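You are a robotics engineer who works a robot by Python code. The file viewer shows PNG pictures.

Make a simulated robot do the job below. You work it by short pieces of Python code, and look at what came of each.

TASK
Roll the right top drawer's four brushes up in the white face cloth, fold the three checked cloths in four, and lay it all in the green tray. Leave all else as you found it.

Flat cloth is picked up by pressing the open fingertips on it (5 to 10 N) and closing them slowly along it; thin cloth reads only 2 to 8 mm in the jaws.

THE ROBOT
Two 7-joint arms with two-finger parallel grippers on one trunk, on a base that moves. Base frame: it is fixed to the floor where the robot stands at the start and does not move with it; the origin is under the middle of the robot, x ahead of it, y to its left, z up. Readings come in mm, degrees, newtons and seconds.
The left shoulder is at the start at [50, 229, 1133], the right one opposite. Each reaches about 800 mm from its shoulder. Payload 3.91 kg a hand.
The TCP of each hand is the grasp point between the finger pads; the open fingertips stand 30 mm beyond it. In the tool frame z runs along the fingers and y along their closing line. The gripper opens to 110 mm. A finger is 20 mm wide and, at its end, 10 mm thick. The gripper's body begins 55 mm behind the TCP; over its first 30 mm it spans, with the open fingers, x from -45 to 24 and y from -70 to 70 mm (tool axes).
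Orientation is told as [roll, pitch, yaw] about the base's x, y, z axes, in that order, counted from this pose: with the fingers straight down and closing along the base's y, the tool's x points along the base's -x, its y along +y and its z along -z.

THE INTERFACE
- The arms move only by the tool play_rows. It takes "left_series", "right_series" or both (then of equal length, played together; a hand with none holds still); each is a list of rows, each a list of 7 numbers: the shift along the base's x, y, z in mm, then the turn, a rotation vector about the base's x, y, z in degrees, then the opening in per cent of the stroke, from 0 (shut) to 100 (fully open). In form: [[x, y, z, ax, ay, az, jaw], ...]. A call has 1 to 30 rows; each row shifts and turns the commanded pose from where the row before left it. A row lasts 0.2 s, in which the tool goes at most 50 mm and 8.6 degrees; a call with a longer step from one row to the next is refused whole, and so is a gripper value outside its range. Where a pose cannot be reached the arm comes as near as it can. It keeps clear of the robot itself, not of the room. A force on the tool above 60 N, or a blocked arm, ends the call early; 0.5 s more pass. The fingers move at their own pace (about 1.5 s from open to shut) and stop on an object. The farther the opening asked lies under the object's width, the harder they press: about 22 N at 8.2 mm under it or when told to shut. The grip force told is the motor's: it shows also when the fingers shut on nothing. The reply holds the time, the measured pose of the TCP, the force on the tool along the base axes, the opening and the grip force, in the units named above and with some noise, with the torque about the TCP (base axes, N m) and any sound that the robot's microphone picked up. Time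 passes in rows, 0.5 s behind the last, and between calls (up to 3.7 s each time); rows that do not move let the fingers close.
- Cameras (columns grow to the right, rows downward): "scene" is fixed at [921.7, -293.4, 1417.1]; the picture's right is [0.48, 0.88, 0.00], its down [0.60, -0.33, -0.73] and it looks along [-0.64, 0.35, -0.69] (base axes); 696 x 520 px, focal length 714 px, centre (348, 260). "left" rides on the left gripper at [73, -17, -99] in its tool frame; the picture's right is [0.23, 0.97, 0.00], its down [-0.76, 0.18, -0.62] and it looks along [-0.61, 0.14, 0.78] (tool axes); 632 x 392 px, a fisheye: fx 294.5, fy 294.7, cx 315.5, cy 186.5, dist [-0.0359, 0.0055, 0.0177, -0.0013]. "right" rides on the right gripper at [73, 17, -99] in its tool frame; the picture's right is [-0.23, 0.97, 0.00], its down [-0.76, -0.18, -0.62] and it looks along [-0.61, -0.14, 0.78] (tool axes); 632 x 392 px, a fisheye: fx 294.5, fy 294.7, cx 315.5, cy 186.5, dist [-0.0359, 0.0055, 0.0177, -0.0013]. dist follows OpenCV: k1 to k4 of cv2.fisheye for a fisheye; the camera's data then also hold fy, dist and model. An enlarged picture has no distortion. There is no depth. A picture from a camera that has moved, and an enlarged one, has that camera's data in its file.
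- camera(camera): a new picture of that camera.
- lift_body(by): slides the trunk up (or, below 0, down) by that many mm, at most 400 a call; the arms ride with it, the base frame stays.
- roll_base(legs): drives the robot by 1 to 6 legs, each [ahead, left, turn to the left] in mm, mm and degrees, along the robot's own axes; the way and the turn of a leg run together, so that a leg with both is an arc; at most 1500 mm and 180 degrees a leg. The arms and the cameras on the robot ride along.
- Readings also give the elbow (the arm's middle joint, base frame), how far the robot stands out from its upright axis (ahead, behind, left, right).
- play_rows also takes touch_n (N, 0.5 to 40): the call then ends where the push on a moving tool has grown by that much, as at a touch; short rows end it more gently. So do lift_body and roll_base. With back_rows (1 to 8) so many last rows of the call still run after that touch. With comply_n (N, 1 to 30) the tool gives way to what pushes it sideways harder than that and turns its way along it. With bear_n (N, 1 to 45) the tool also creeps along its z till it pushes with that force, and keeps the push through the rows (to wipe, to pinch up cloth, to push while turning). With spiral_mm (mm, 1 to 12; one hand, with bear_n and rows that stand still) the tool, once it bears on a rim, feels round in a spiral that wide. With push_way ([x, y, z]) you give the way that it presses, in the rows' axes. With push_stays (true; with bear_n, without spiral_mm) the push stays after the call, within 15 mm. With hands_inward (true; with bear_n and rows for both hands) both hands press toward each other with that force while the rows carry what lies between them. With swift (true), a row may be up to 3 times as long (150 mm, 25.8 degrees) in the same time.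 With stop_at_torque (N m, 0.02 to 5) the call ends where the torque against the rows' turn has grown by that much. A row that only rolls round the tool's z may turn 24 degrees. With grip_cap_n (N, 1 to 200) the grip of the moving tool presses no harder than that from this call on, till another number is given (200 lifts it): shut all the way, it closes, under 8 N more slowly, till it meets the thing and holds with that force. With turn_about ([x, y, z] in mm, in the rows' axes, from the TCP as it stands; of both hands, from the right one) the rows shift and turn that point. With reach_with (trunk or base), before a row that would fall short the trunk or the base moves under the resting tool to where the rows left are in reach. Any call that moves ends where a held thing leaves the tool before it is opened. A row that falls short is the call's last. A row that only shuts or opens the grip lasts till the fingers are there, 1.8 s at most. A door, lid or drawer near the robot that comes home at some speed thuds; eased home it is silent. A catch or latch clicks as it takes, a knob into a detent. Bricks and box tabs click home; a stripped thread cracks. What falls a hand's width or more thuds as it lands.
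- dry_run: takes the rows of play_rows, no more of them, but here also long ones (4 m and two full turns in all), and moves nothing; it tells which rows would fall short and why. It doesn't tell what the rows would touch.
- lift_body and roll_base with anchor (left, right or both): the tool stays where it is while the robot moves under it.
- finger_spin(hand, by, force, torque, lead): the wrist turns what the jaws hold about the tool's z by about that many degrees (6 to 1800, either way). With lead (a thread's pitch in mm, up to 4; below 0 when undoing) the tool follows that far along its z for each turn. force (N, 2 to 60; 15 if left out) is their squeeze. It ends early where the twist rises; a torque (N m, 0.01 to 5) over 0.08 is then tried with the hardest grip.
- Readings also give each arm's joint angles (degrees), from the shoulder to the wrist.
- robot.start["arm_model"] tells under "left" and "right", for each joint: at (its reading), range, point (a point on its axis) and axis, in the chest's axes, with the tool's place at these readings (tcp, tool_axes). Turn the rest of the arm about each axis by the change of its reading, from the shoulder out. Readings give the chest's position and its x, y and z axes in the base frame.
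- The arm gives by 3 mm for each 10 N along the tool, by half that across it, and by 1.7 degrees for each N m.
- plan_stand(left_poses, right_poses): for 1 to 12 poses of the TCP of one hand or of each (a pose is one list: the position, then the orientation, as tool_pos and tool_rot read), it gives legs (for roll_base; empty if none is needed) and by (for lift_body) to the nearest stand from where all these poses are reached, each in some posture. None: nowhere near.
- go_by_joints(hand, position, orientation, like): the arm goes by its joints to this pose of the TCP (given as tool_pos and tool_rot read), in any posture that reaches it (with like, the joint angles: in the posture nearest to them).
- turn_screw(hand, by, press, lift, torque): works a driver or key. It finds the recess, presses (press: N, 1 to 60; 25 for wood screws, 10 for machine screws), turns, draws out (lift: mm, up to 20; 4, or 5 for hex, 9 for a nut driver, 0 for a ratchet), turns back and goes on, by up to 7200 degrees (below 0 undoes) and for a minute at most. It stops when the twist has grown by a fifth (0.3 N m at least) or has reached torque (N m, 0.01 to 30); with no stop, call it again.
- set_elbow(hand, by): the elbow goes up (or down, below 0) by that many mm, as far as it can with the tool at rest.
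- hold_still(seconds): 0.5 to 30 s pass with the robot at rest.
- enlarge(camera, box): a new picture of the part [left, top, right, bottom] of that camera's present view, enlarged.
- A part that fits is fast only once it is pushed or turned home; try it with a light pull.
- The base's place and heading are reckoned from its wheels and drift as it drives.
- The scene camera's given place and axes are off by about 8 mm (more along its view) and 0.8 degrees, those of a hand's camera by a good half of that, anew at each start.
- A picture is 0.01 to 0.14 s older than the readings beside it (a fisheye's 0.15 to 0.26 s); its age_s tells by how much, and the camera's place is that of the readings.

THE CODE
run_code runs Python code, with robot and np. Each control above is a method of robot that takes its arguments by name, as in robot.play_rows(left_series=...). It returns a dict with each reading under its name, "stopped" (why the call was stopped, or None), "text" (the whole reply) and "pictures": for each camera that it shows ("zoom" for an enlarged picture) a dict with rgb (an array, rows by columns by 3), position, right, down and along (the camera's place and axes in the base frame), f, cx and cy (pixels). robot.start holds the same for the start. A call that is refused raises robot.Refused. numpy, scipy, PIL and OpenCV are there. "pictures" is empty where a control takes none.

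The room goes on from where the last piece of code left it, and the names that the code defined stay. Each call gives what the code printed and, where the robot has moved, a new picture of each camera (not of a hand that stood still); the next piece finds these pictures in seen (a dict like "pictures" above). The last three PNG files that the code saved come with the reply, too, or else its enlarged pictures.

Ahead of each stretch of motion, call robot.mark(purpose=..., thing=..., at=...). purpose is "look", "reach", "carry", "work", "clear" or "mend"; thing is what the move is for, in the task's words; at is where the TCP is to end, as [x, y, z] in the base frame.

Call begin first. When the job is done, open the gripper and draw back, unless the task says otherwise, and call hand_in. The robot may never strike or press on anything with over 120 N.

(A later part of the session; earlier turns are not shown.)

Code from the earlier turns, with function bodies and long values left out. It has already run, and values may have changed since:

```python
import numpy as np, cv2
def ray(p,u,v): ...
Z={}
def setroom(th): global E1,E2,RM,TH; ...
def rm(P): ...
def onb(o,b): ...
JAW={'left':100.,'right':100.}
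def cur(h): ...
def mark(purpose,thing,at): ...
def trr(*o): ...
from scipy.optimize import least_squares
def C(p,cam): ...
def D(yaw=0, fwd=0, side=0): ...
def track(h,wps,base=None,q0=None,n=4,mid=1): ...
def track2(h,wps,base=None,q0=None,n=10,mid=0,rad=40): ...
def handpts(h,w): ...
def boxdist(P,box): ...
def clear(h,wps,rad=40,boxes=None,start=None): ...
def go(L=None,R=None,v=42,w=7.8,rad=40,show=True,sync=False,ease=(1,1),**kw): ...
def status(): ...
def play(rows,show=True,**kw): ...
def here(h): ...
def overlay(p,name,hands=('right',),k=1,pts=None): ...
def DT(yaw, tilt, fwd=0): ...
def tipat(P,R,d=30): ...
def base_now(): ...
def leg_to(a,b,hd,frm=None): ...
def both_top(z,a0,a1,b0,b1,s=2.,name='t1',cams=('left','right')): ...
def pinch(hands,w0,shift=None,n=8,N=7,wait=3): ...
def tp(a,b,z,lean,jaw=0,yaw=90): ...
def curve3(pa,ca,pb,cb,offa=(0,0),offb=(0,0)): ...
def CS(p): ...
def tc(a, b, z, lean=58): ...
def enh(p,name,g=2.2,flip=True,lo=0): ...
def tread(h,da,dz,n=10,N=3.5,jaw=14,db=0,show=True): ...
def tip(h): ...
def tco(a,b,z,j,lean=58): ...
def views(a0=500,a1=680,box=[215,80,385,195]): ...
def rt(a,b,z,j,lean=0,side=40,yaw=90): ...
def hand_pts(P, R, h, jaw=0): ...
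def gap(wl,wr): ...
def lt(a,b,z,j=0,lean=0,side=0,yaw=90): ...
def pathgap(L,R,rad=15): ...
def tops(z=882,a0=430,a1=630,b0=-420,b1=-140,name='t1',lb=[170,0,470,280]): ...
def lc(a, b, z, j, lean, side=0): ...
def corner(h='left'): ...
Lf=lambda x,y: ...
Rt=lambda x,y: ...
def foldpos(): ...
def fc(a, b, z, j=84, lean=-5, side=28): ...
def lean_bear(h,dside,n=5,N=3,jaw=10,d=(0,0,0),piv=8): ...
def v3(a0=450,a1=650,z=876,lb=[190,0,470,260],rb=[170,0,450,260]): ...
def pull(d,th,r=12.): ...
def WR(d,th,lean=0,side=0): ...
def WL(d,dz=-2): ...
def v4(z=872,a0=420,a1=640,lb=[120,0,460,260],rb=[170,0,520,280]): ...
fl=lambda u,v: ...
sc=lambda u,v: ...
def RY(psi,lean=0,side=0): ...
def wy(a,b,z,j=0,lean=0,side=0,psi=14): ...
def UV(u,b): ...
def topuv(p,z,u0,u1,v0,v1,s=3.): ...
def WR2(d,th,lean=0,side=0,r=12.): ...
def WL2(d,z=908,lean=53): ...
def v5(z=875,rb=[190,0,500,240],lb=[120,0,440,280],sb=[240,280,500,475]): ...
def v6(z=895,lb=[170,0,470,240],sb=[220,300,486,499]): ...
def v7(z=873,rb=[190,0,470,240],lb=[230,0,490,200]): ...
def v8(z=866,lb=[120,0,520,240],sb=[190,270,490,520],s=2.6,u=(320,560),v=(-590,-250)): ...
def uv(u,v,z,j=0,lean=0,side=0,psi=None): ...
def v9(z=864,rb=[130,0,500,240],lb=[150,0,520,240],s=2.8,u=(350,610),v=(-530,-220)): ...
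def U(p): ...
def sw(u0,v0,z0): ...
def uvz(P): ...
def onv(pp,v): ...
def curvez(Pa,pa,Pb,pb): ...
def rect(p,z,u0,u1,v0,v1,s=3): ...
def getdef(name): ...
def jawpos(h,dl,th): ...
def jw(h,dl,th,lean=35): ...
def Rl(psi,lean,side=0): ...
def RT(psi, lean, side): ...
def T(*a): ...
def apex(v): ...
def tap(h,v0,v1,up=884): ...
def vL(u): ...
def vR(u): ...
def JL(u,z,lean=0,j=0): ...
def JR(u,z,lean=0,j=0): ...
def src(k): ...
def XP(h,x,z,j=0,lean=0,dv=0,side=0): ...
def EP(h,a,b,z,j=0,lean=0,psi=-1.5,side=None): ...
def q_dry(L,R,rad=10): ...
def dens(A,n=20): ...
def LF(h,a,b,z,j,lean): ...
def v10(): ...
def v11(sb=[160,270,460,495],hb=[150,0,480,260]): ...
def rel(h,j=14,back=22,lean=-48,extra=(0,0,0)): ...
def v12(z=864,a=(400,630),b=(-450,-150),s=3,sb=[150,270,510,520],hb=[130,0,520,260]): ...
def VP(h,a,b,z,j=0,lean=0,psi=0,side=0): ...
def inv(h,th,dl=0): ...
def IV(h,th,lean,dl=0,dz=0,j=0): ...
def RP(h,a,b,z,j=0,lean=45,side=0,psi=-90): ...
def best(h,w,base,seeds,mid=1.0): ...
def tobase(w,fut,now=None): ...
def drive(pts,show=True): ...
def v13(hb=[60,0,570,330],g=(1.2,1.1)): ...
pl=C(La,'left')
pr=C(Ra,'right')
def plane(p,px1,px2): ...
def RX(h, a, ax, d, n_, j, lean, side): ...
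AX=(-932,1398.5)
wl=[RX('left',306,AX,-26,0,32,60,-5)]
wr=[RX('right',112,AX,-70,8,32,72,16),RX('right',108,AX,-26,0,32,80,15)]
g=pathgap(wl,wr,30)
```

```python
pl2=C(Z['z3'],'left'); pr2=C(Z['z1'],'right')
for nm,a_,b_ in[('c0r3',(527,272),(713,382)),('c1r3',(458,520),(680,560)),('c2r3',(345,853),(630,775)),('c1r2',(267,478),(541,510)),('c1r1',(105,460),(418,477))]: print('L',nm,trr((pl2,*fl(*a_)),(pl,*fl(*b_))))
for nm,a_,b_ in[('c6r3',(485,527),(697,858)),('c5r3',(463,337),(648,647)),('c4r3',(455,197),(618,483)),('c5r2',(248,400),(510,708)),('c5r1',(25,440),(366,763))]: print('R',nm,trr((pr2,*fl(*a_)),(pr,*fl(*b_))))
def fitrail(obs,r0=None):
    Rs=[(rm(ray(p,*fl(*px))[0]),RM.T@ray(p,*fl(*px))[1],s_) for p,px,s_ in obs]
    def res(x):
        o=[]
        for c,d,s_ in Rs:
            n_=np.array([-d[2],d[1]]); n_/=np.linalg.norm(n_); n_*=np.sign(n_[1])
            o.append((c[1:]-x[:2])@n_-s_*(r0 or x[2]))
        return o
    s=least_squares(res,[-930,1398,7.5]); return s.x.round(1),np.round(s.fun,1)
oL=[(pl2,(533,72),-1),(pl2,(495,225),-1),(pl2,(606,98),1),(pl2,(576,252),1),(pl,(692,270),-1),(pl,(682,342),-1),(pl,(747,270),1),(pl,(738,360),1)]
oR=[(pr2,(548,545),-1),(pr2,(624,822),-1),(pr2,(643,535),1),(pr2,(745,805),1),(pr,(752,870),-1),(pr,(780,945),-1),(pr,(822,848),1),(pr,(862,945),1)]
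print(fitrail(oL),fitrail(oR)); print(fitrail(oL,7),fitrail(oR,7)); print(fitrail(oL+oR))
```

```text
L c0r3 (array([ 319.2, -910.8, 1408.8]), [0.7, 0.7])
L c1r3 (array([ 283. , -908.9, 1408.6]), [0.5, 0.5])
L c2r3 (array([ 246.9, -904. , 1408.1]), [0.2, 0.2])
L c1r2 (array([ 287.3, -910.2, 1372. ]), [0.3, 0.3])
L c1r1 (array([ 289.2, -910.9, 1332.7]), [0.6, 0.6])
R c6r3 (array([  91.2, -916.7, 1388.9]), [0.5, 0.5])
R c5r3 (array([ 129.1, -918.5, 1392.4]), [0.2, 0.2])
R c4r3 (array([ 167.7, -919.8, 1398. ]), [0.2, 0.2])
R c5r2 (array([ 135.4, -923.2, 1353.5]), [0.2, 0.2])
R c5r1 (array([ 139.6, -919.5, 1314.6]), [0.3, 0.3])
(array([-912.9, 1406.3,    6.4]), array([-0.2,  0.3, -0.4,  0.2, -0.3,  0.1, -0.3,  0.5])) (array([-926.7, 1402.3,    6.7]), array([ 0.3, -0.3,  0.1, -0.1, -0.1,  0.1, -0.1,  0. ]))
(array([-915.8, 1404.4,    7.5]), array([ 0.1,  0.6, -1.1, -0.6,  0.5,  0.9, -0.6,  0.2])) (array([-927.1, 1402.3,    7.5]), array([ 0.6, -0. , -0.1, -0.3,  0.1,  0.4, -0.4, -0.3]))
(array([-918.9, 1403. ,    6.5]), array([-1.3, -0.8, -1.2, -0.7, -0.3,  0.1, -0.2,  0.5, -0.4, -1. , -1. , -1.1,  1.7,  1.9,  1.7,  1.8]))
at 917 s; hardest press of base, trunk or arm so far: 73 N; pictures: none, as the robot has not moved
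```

```python
for b_ in(-910,-915,-918,-921,-924):
    P_=[onb((pl2,*fl(*x)),b_) for x in((527,272),(458,520),(267,478),(105,460))]
    print(b_,[p.round(1) for p in P_[:2]],[round(np.linalg.norm(P_[i+1]-P_[i]),1) for i in range(3)])
print(fitrail(oL[:4],7),fitrail(oL[:4],6.7),fitrail(oR[:4],7),fitrail(oR[:4],6.7))
print(rm(pl2['position']),rm(pr2['position']))
```

```text
-910 [array([ 318.6, -910. , 1408.7]), array([ 283.3, -910. , 1407.3])] [np.float64(35.3), np.float64(35.2), np.float64(38.0)]
-915 [array([ 321.9, -915. , 1405. ]), array([ 284.9, -915. , 1403.6])] [np.float64(37.0), np.float64(36.9), np.float64(39.9)]
-918 [array([ 323.8, -918. , 1402.8]), array([ 285.8, -918. , 1401.4])] [np.float64(38.0), np.float64(37.9), np.float64(40.9)]
-921 [array([ 325.8, -921. , 1400.6]), array([ 286.8, -921. , 1399.1])] [np.float64(39.0), np.float64(38.9), np.float64(41.9)]
-924 [array([ 327.8, -924. , 1398.4]), array([ 287.7, -924. , 1396.9])] [np.float64(40.1), np.float64(39.9), np.float64(43.2)]
(array([-925.5, 1397. ,    7.5]), array([-0.3,  0.3, -0.3,  0.3])) (array([-920.3, 1400.8,    7.5]), array([-0.2,  0.3, -0.3,  0.3])) (array([-931.6, 1402.4,    7.5]), array([ 0.3, -0.3,  0.1, -0.1])) (array([-925.7, 1402.3,    7.5]), array([ 0.3, -0.3,  0.1, -0.1]))
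[ 249.51829048 -804.33163189 1486.11485965] [   4.93136084 -793.61931588 1399.54442218]
at 917 s; hardest press of base, trunk or arm so far: 73 N; pictures: none, as the robot has not moved
```

```python
AXL=(-926,1397); AXR=(-929,1402.3)
r=go(L=[RX('left',308,AXL,-12,0,32,60,-5),RX('left',308,AXL,3,0,30,60,-5)],R=[RX('right',108,AXR,-14,-2,32,80,15),RX('right',108,AXR,0,-3,32,80,15)],v=10,rad=6,sync=True,touch_n=3)
v13([210,20,430,220],(1.3,1.3))
```

```text
t=919.1
 left: [ 310.9 -903.2 1410.4] z[-0.08 -0.86 -0.5 ] y[ 0.    0.5  -0.87] F[-0.3  1.2  0.4] w=31.3 g=0.1 q=[118, 38, -68, 98, -102, 81, -44] elb=[ 529. -598. 1332.]
 right: [ 100.5 -900.  1404.7] z[ 0.25 -0.95 -0.17] y[ 0.    0.17 -0.98] F[-0.1 -1.3 -0.1] w=31.3 g=0.0 q=[145, 33, -98, 119, 61, -83, 2] elb=[-247. -747. 1424.]
 chest [  66. -445. 1204.] hd -74.4
[ 308.4 -929.1 1395.5] [ 108.1 -928.6 1399.7]
at 919 s; hardest press of base, trunk or arm so far: 73 N; pictures: scene, right, left, z1.png, z3.png
```

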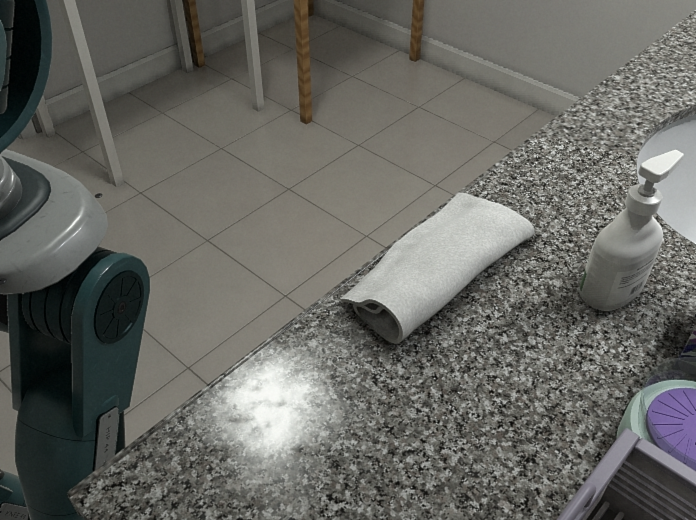

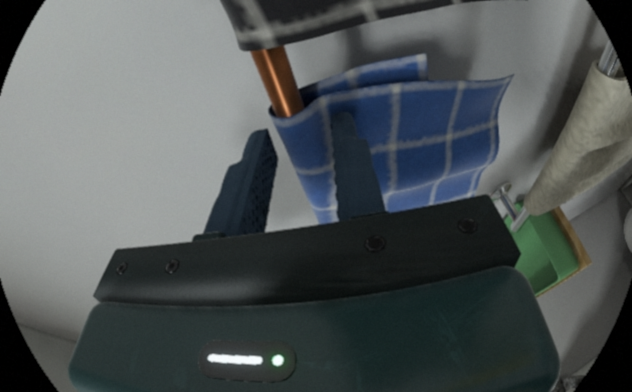

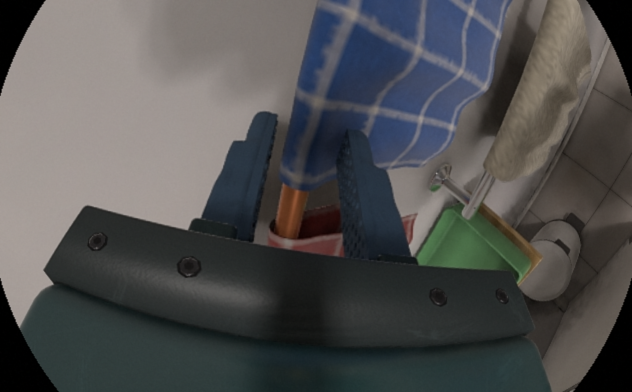

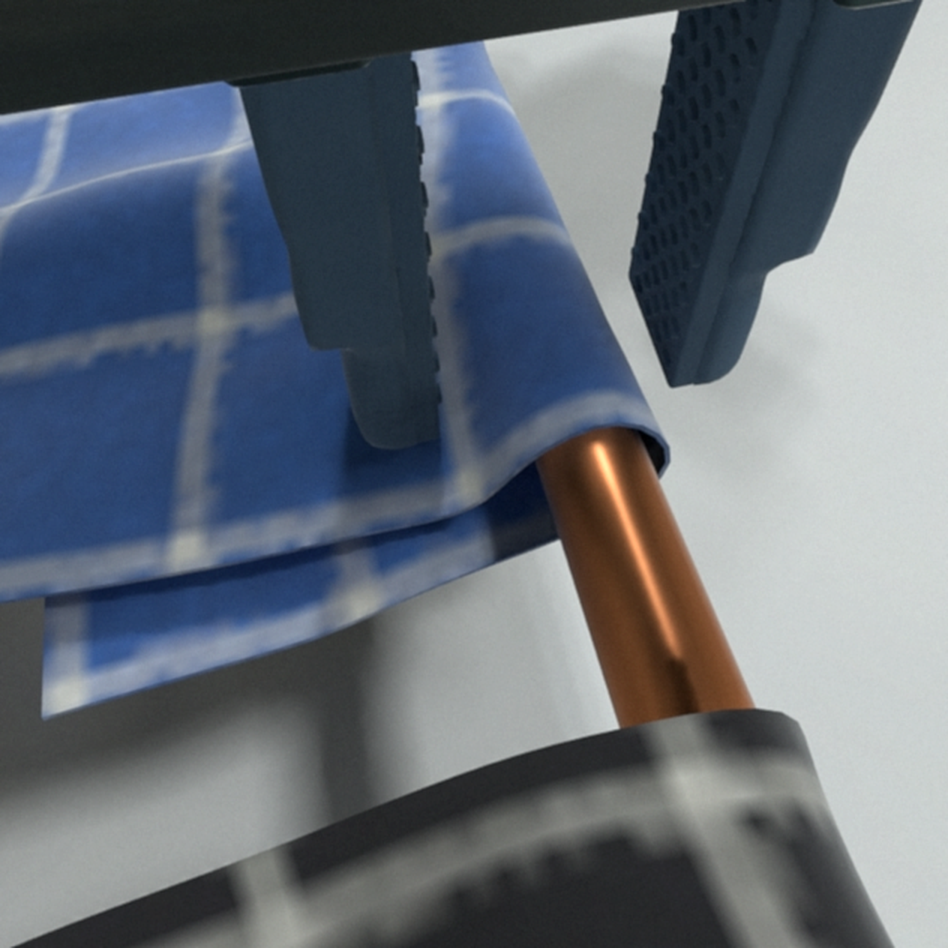

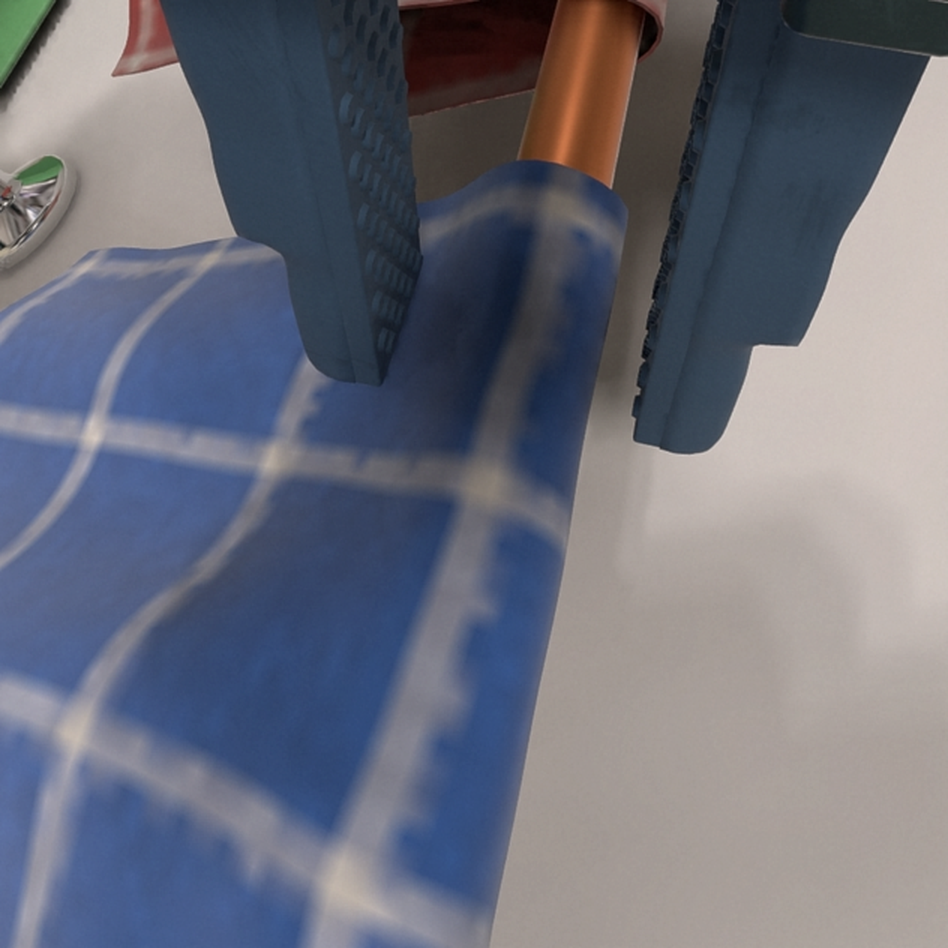

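```python
r=go(L=[RX('left',308,AXL,3.5,2,24,60,-5)],v=3,show=False)
r=play({'left_series':[[0,0,0,0,0,0,0]]},grip_cap_n=6,comply_n=1.5)
r=go(R=[RX('right',108,AXR,0,-11,32,80,15)],v=1.5,touch_n=1.5)
v13([210,20,430,220],(1.3,1.3))
```

```text
t=920.8
 left: [ 310.1 -903.5 1411.6] z[-0.09 -0.86 -0.5 ] y[-0.    0.5  -0.86] F[-0.1  1.3  0.5] w=16.2 g=6.2 q=[118, 37, -68, 97, -102, 81, -44] elb=[ 527. -600. 1333.]
 right: [ 100.7 -900.2 1404.6] z[ 0.25 -0.95 -0.17] y[ 0.    0.17 -0.98] F[-0.3 -1.4 -0.1] w=31.3 g=0.1 q=[145, 33, -98, 119, 61, -83, 2] elb=[-247. -747. 1424.]
 chest [  66. -445. 1204.] hd -74.4
t=923.0 STOP: stopped in row 8 (right hand): the force on the tool changed by as much as was asked; the commanded pose now lies on the row's line, as far along as the tool got
 left: [ 310.1 -903.5 1411.6] z[-0.09 -0.86 -0.5 ] y[-0.    0.5  -0.86] F[-0.2  1.2  0.5] w=16.2 g=6.1 q=[118, 37, -68, 97, -102, 81, -44] elb=[ 527. -600. 1333.]
 right: [  99.9 -899.2 1398.7] z[ 0.25 -0.95 -0.16] y[ 0.    0.17 -0.99] F[-0.1 -1.5  0.9] w=31.5 g=0.8 q=[145, 34, -98, 120, 60, -83, 3] elb=[-247. -748. 1422.]
 chest [  66. -445. 1204.] hd -74.4
[ 307.5 -929.4 1396.6] [ 107.5 -927.7 1393.8]
at 923 s; hardest press of base, trunk or arm so far: 73 N; pictures: scene, right, left, z1.png, z3.png
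```

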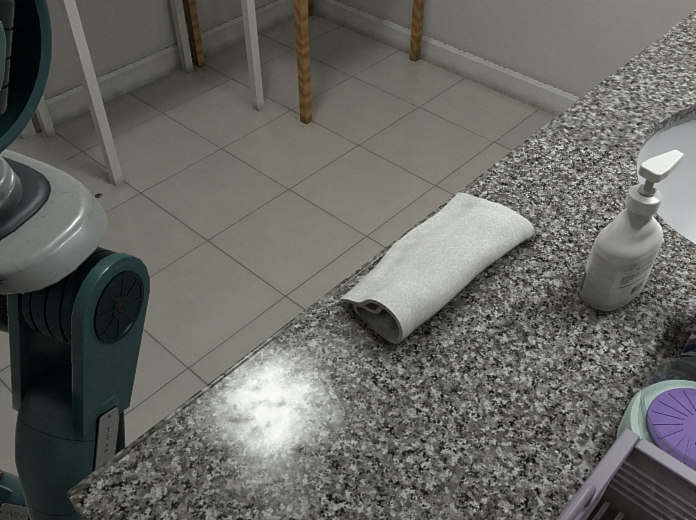

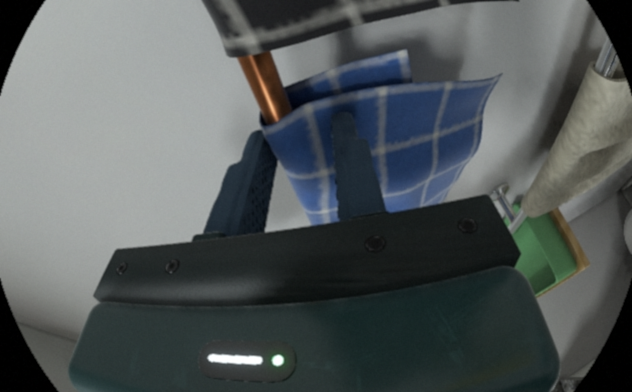

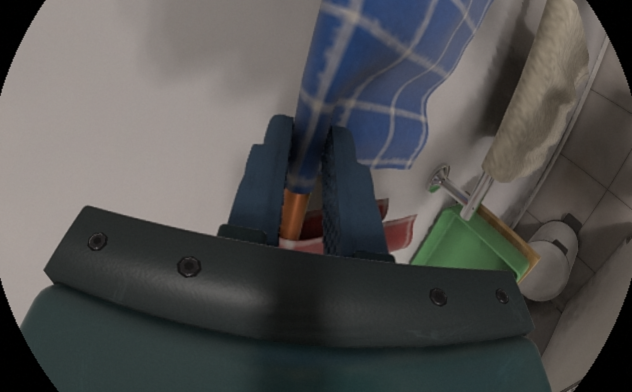

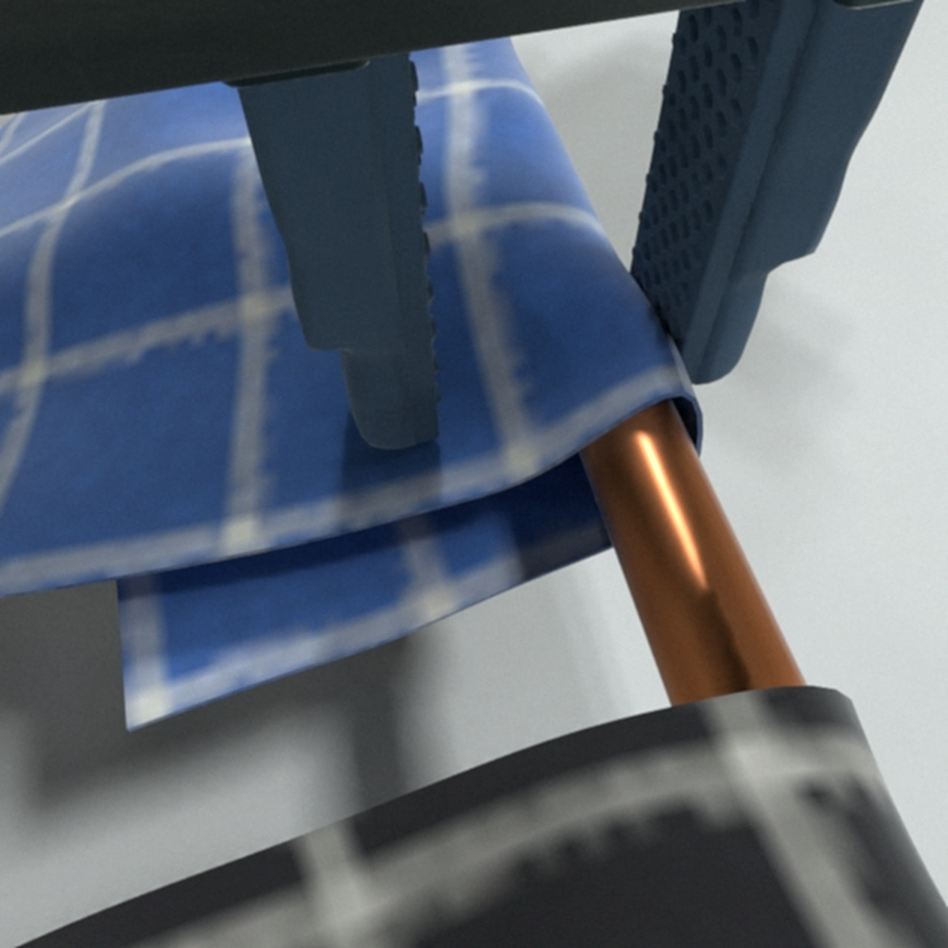

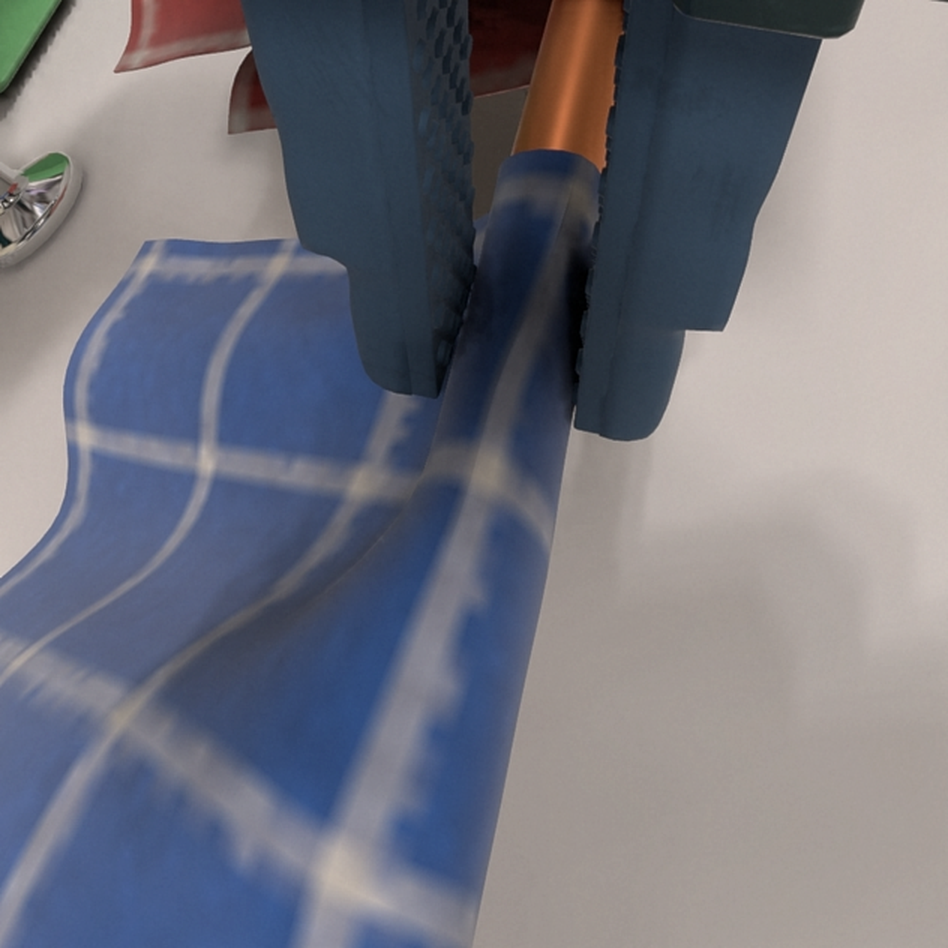

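```python
def fdir(lean):
    l=np.radians(lean); return np.array([0,-np.sin(l),-np.cos(l)]),np.array([0,-np.cos(l),np.sin(l)])
f_,u_=fdir(80)
mark('work','blue checked cloth: even it on the rail',rm(cur('right')[0])+12*f_)
r=play({'right_series':[[*map(float,RM@f_*2),0,0,0,JAW['right']]]*6},bear_n=2.5,push_way=[float(x) for x in RM@(-u_)])
v13([210,20,430,220],(1.3,1.3))
```

```text
t=924.7
 left: [ 310.  -903.5 1411.6] z[-0.09 -0.86 -0.5 ] y[-0.    0.5  -0.87] F[0.  1.4 0.6] w=16.2 g=6.2 q=[118, 37, -68, 97, -102, 81, -44] elb=[ 527. -600. 1333.]
 right: [  99.5 -911.3 1396.5] z[ 0.26 -0.95 -0.16] y[ 0.    0.17 -0.99] F[ 0.1 -1.4  2.9] w=31.8 g=1.8 q=[143, 34, -99, 120, 58, -82, 2] elb=[-250. -754. 1416.]
 chest [  66. -445. 1204.] hd -74.4
[ 307.4 -929.4 1396.6] [ 107.4 -939.9 1391.6]
at 925 s; hardest press of base, trunk or arm so far: 73 N; pictures: scene, right, z1.png, z3.png
```

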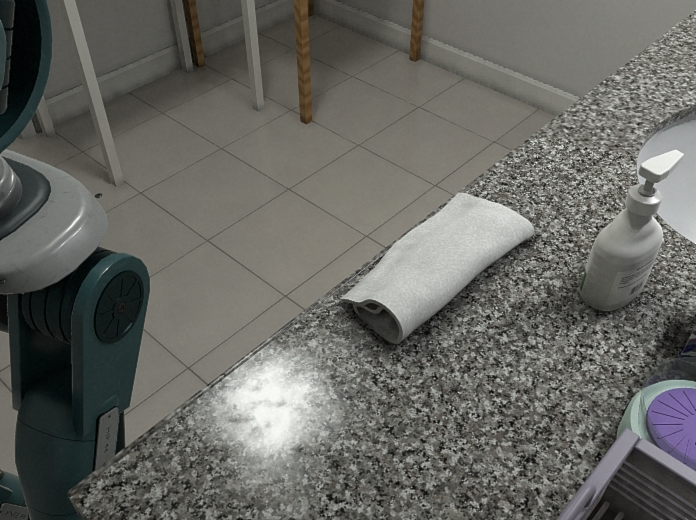

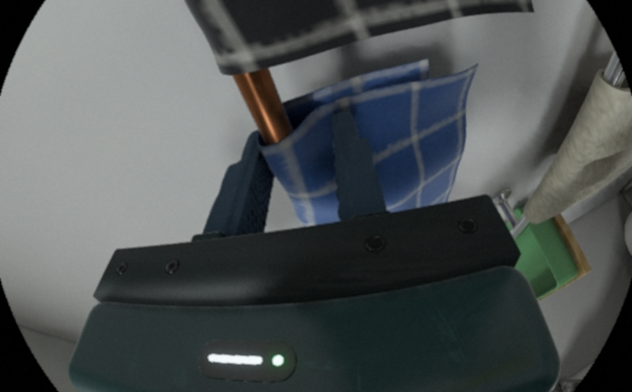

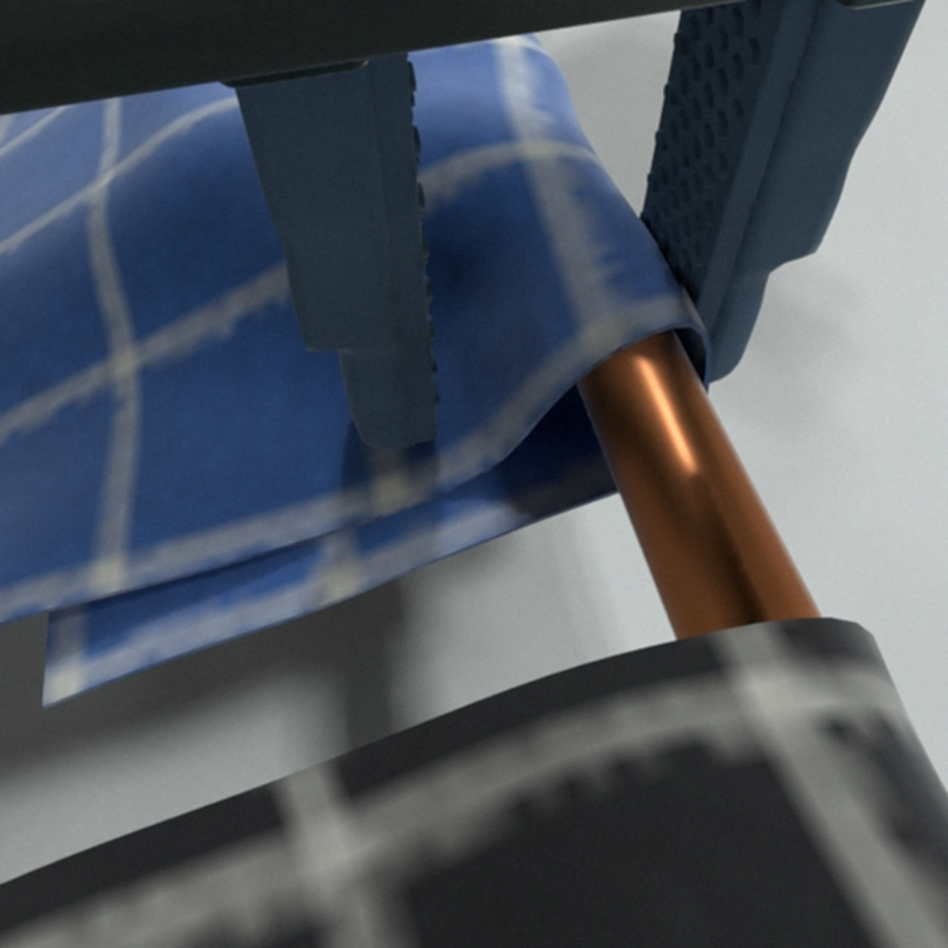

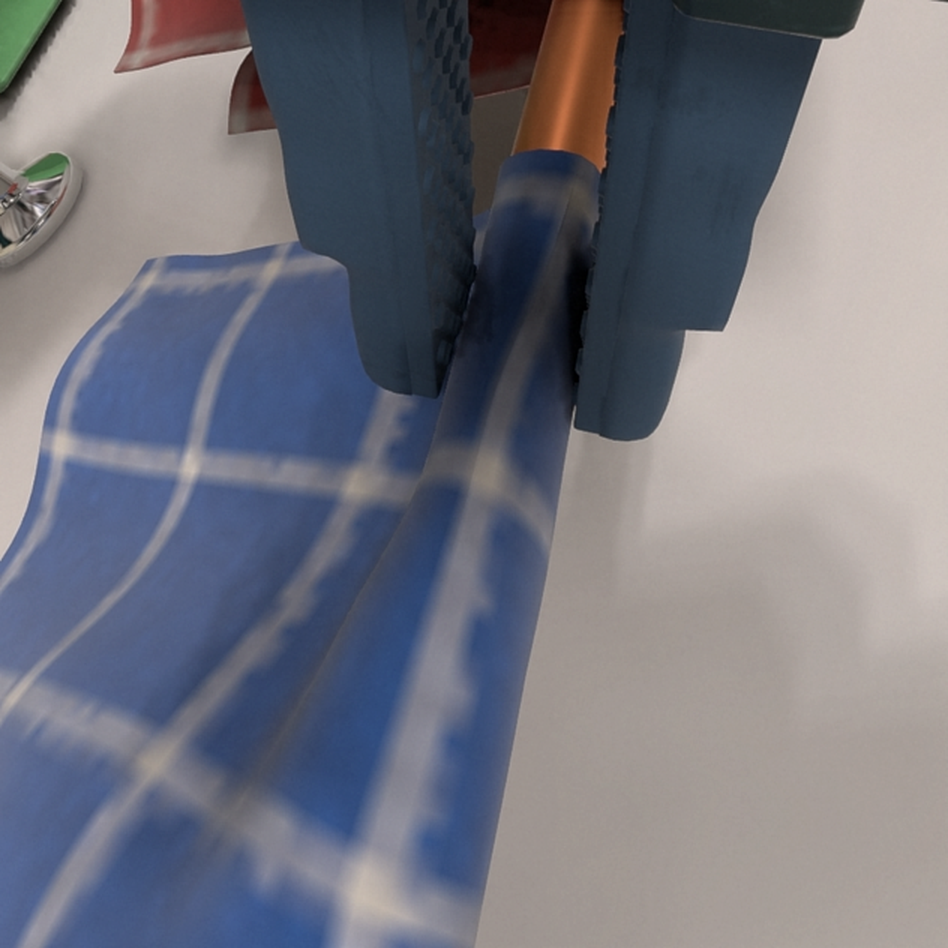

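```python
rows=[[*map(float,RM@u_*1.9),0,0,0,j/1.1] for j in(29,26,23,20)]
r=play({'right_series':rows},show=False,grip_cap_n=6)
r=play({'right_series':[[0,0,0,0,0,0,0]]},grip_cap_n=6,comply_n=2)
v13([210,20,430,220],(1.3,1.3))
```

```text
t=926.6
 left: [ 310.1 -903.5 1411.6] z[-0.09 -0.86 -0.5 ] y[-0.    0.5  -0.86] F[-0.2  1.1  0.5] w=16.2 g=6.1 q=[118, 37, -68, 97, -102, 81, -44] elb=[ 527. -600. 1333.]
 right: [ 100.2 -911.9 1403.9] z[ 0.26 -0.95 -0.16] y[-0.    0.17 -0.99] F[-0.1 -2.   2.5] w=16.5 g=5.9 q=[144, 34, -98, 118, 59, -81, 1] elb=[-249. -752. 1418.]
 chest [  66. -445. 1204.] hd -74.4
[ 307.5 -929.4 1396.6] [ 108.  -940.4 1399. ]
at 927 s; hardest press of base, trunk or arm so far: 73 N; pictures: scene, right, z1.png, z3.png
```

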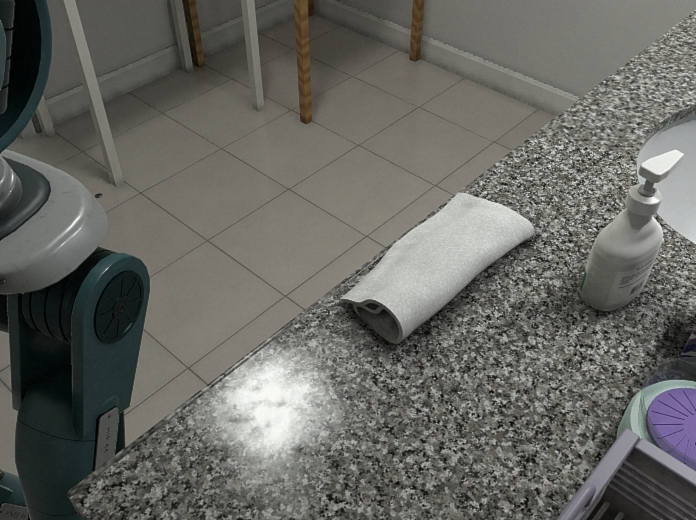

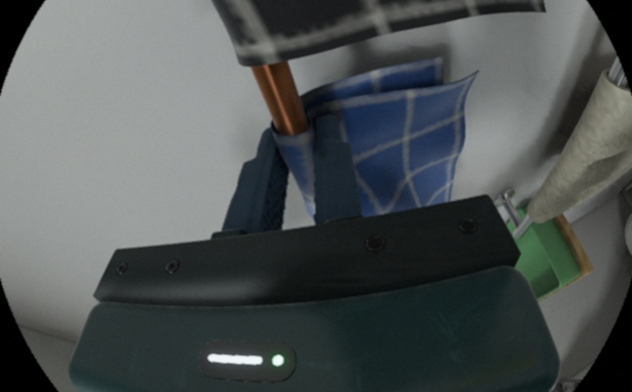

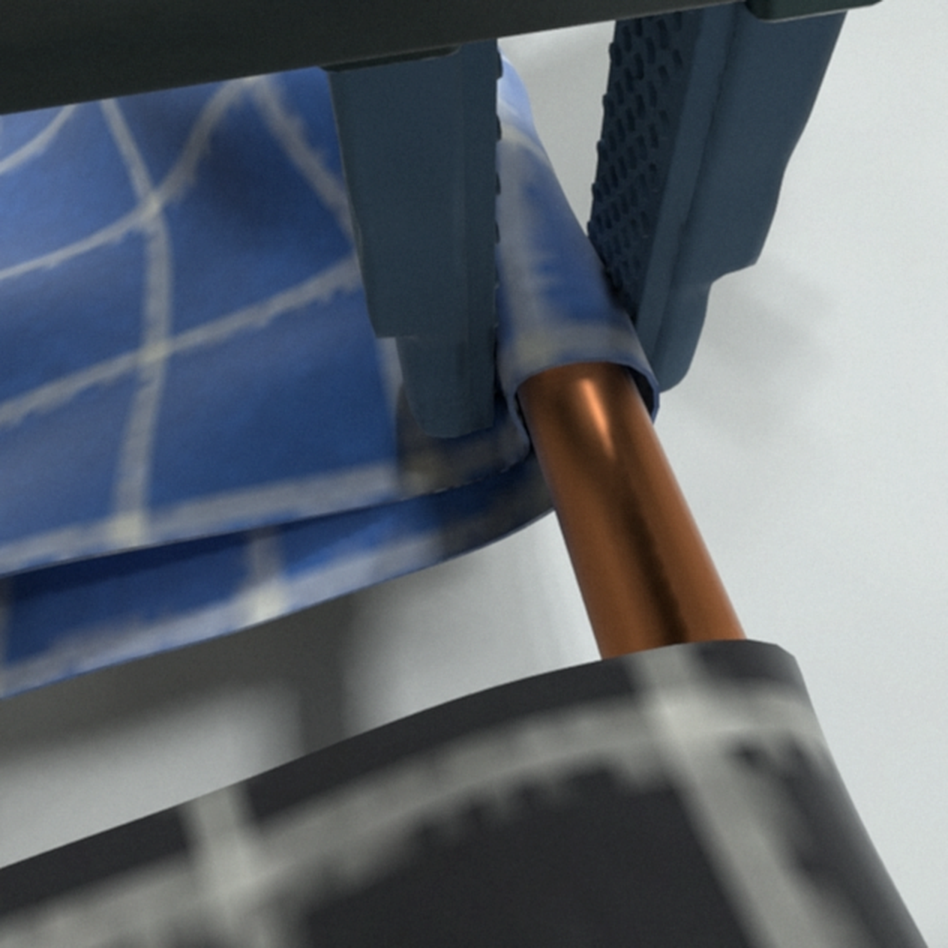

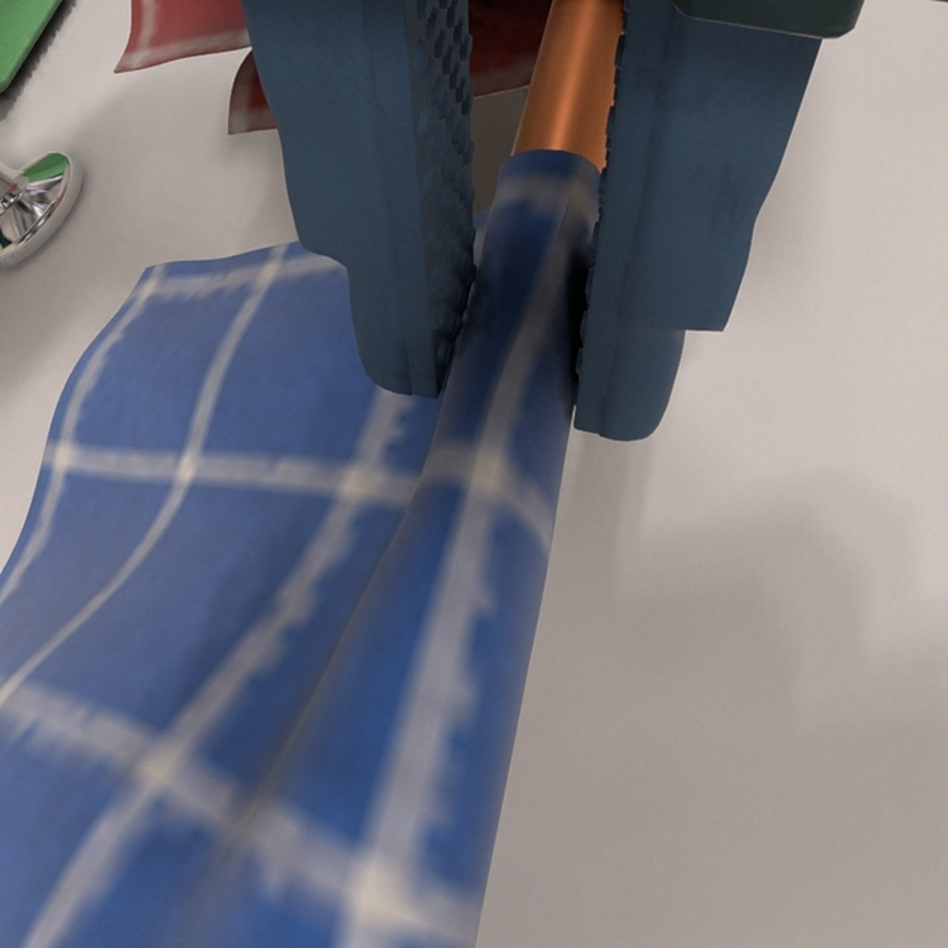

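```python
mark('work','blue checked cloth: draw its fold off the rail',rm(cur('right')[0])-30*f_)
fL,uL=fdir(60)
n=16
dl_=np.r_[[0.0]*3,[1.15]*13]; dr_=np.r_[[2.5]*3,[1.25]*13]
rows={'left_series':[[*map(float,RM@(-fL*d_)),0,0,0,0] for d_ in dl_],'right_series':[[*map(float,RM@(-f_*d_)),0,0,0,0] for d_ in dr_]}
r=play(rows,grip_cap_n=6)
v13([210,20,430,220],(1.3,1.3))
```

```text
t=931.8
 left: [ 309.9 -889.3 1422.2] z[-0.08 -0.86 -0.5 ] y[-0.    0.5  -0.87] F[-0.2  1.9  4.5] w=3.1 g=6.9 q=[120, 38, -67, 98, -101, 83, -44] elb=[ 529. -594. 1338.]
 right: [ 100.2 -888.4 1407.5] z[ 0.26 -0.95 -0.16] y[-0.01  0.17 -0.99] F[-0.5  0.3  0.8] w=2.4 g=11.9 q=[145, 33, -96, 120, 62, -84, 2] elb=[-247. -746. 1424.]
 chest [  66. -445. 1204.] hd -74.4
[ 307.3 -915.2 1407.3] [ 108.1 -916.9 1402.6]
at 933 s; hardest press of base, trunk or arm so far: 73 N; pictures: scene, right, left, z1.png, z3.png
```

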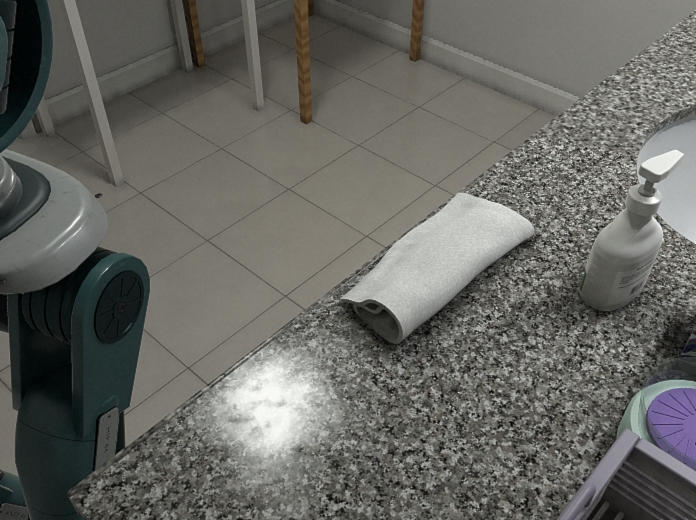

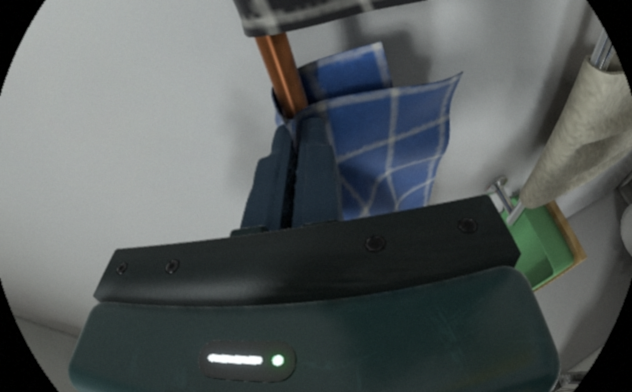

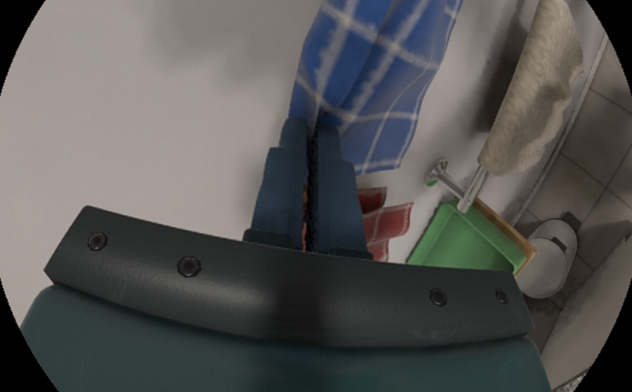

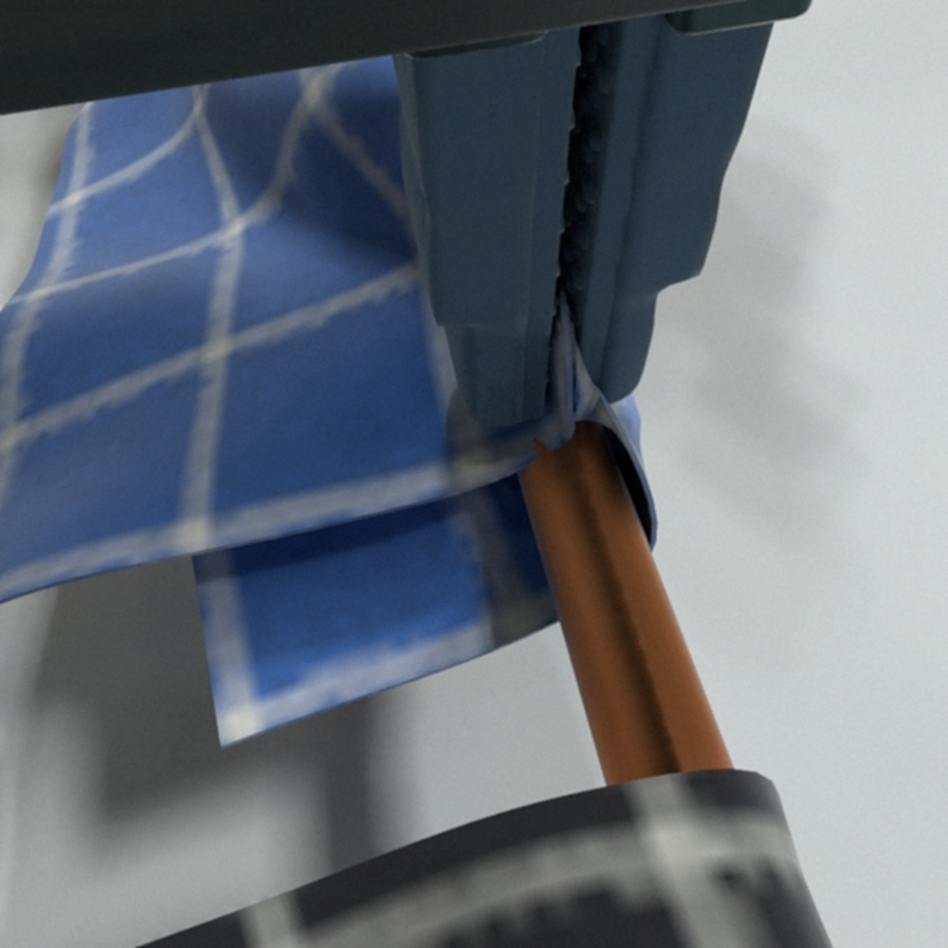

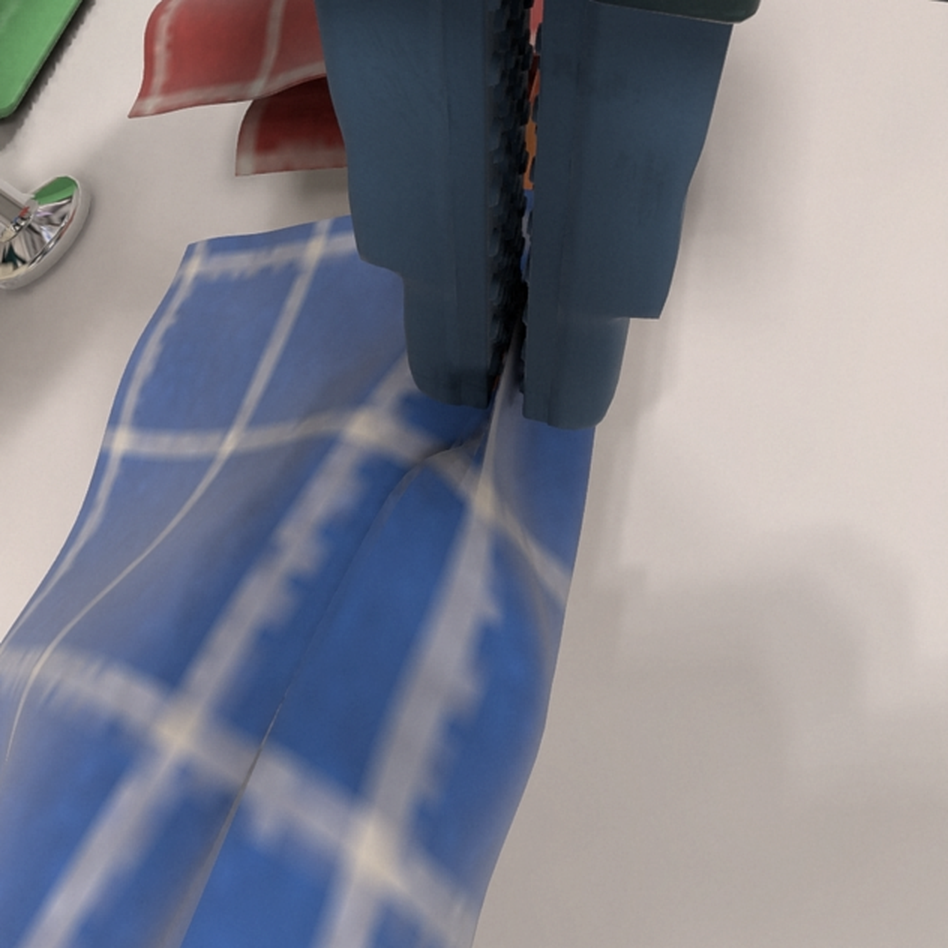

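```python
wl=[RP('left',307.5,-895,1428,0,58,-5),RP('left',307.5,-850,1462,0,54,-3),RP('left',307.5,-790,1440,0,48,0)]
wr=[RP('right',108.5,-895,1422,0,70,15),RP('right',108.5,-850,1462,0,56,17),RP('right',108.5,-790,1440,0,48,20)]
g=pathgap(wl,wr,20); assert min(g)>20,g
mark('carry','blue checked cloth',RP('right',432,-380,872,0,40,35)[0])
r=go(L=wl,R=wr,v=16,w=6,rad=22,sync=True)
v13([130,0,600,330],(1.3,1.3))
for base in[(65,-200,-45,1204),(65,-280,-45,1204),(65,-280,-35,1204),(65,-200,-55,1204)]:
    for b_,z_,ln in((-530,910,30),(-380,872,35)):
        print(base,b_,'L',best('left',RP('left',632,b_,z_,0,ln,10),base,[[60,50,-80,100,-120,40,-80]]),'\n    R',best('right',RP('right',433,b_,z_,0,ln,35),base,[[70,0,-110,96,30,-100,60]]))
```

```text
t=935.9
 left: [ 308.9 -769.6 1457.3] z[ 0.   -0.74 -0.67] y[-0.    0.67 -0.74] F[-0.2  1.2  0.3] w=2.4 g=5.0 q=[136, 39, -66, 98, -81, 103, -39] elb=[ 521. -547. 1389.]
 right: [  98.4 -770.  1458.4] z[ 0.34 -0.7  -0.63] y[ 0.    0.67 -0.74] F[-0.2 -0.9 -0.1] w=2.4 g=11.5 q=[152, 28, -78, 101, 106, -97, -4] elb=[-231. -714. 1455.]
 chest [  66. -445. 1204.] hd -74.4
[ 308.9 -791.8 1437.1] [ 108.7 -790.9 1439.5]
(65, -200, -45, 1204) -530 L (51, array([  74.,   38.,  -84.,   80., -113.,   54.,  -86.]), array([ 561., -125., 1135.])) 
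    R (35, array([ 73.,  16., -99., 107.,  25., -80.,  46.]), array([  96., -649., 1112.]))
(65, -200, -45, 1204) -380 L (40, array([  58.,   65.,  -78.,  104., -118.,   41.,  -87.]), array([ 545.,   30., 1128.])) 
    R (15, array([  62.,   -8., -105.,   98.,   15.,  -98.,   54.]), array([ 170., -542., 1057.]))
(65, -280, -45, 1204) -530 L (48, array([  70.,   52.,  -82.,   96., -114.,   54.,  -85.]), array([ 564., -125., 1136.])) 
    R (26, array([  73.,    4., -102.,  107.,   25.,  -89.,   54.]), array([ 145., -689., 1109.]))
(65, -280, -45, 1204) -380 L (33, array([  52.,   79.,  -78.,  111., -112.,   33.,  -94.]), array([ 520.,   14., 1160.])) 
    R (4, array([  53.,  -19., -104.,   90.,    9., -104.,   51.]), array([ 184., -551., 1028.]))
(65, -280, -35, 1204) -530 L (53, array([  74.,   36.,  -85.,   85., -111.,   54.,  -91.]), array([ 539., -128., 1132.])) 
    R (21, array([  75.,   14., -104.,  114.,   26.,  -94.,   62.]), array([ 185., -709., 1121.]))
(65, -280, -35, 1204) -380 L (41, array([  60.,   63.,  -80.,  103., -110.,   40., -100.]), array([ 503.,   20., 1128.])) 
    R (8, array([  62.,  -14., -107.,   96.,   20., -107.,   65.]), array([ 241., -567., 1060.]))
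(65, -200, -55, 1204) -530 L (48, array([  70.,   54.,  -81.,   92., -116.,   54.,  -80.]), array([ 585., -124., 1138.])) 
    R (28, array([ 71.,   5., -97.,  98.,  26., -76.,  39.]), array([  67., -618., 1103.]))
(65, -200, -55, 1204) -380 L (33, array([  50.,   81.,  -76.,  111., -121.,   34.,  -80.]), array([ 561.,   20., 1165.])) 
    R (9, array([  56.,  -14., -102.,   92.,    9.,  -93.,   43.]), array([ 123., -514., 1033.]))
at 936 s; hardest press of base, trunk or arm so far: 73 N; pictures: scene, right, left, z1.png, z3.png
```

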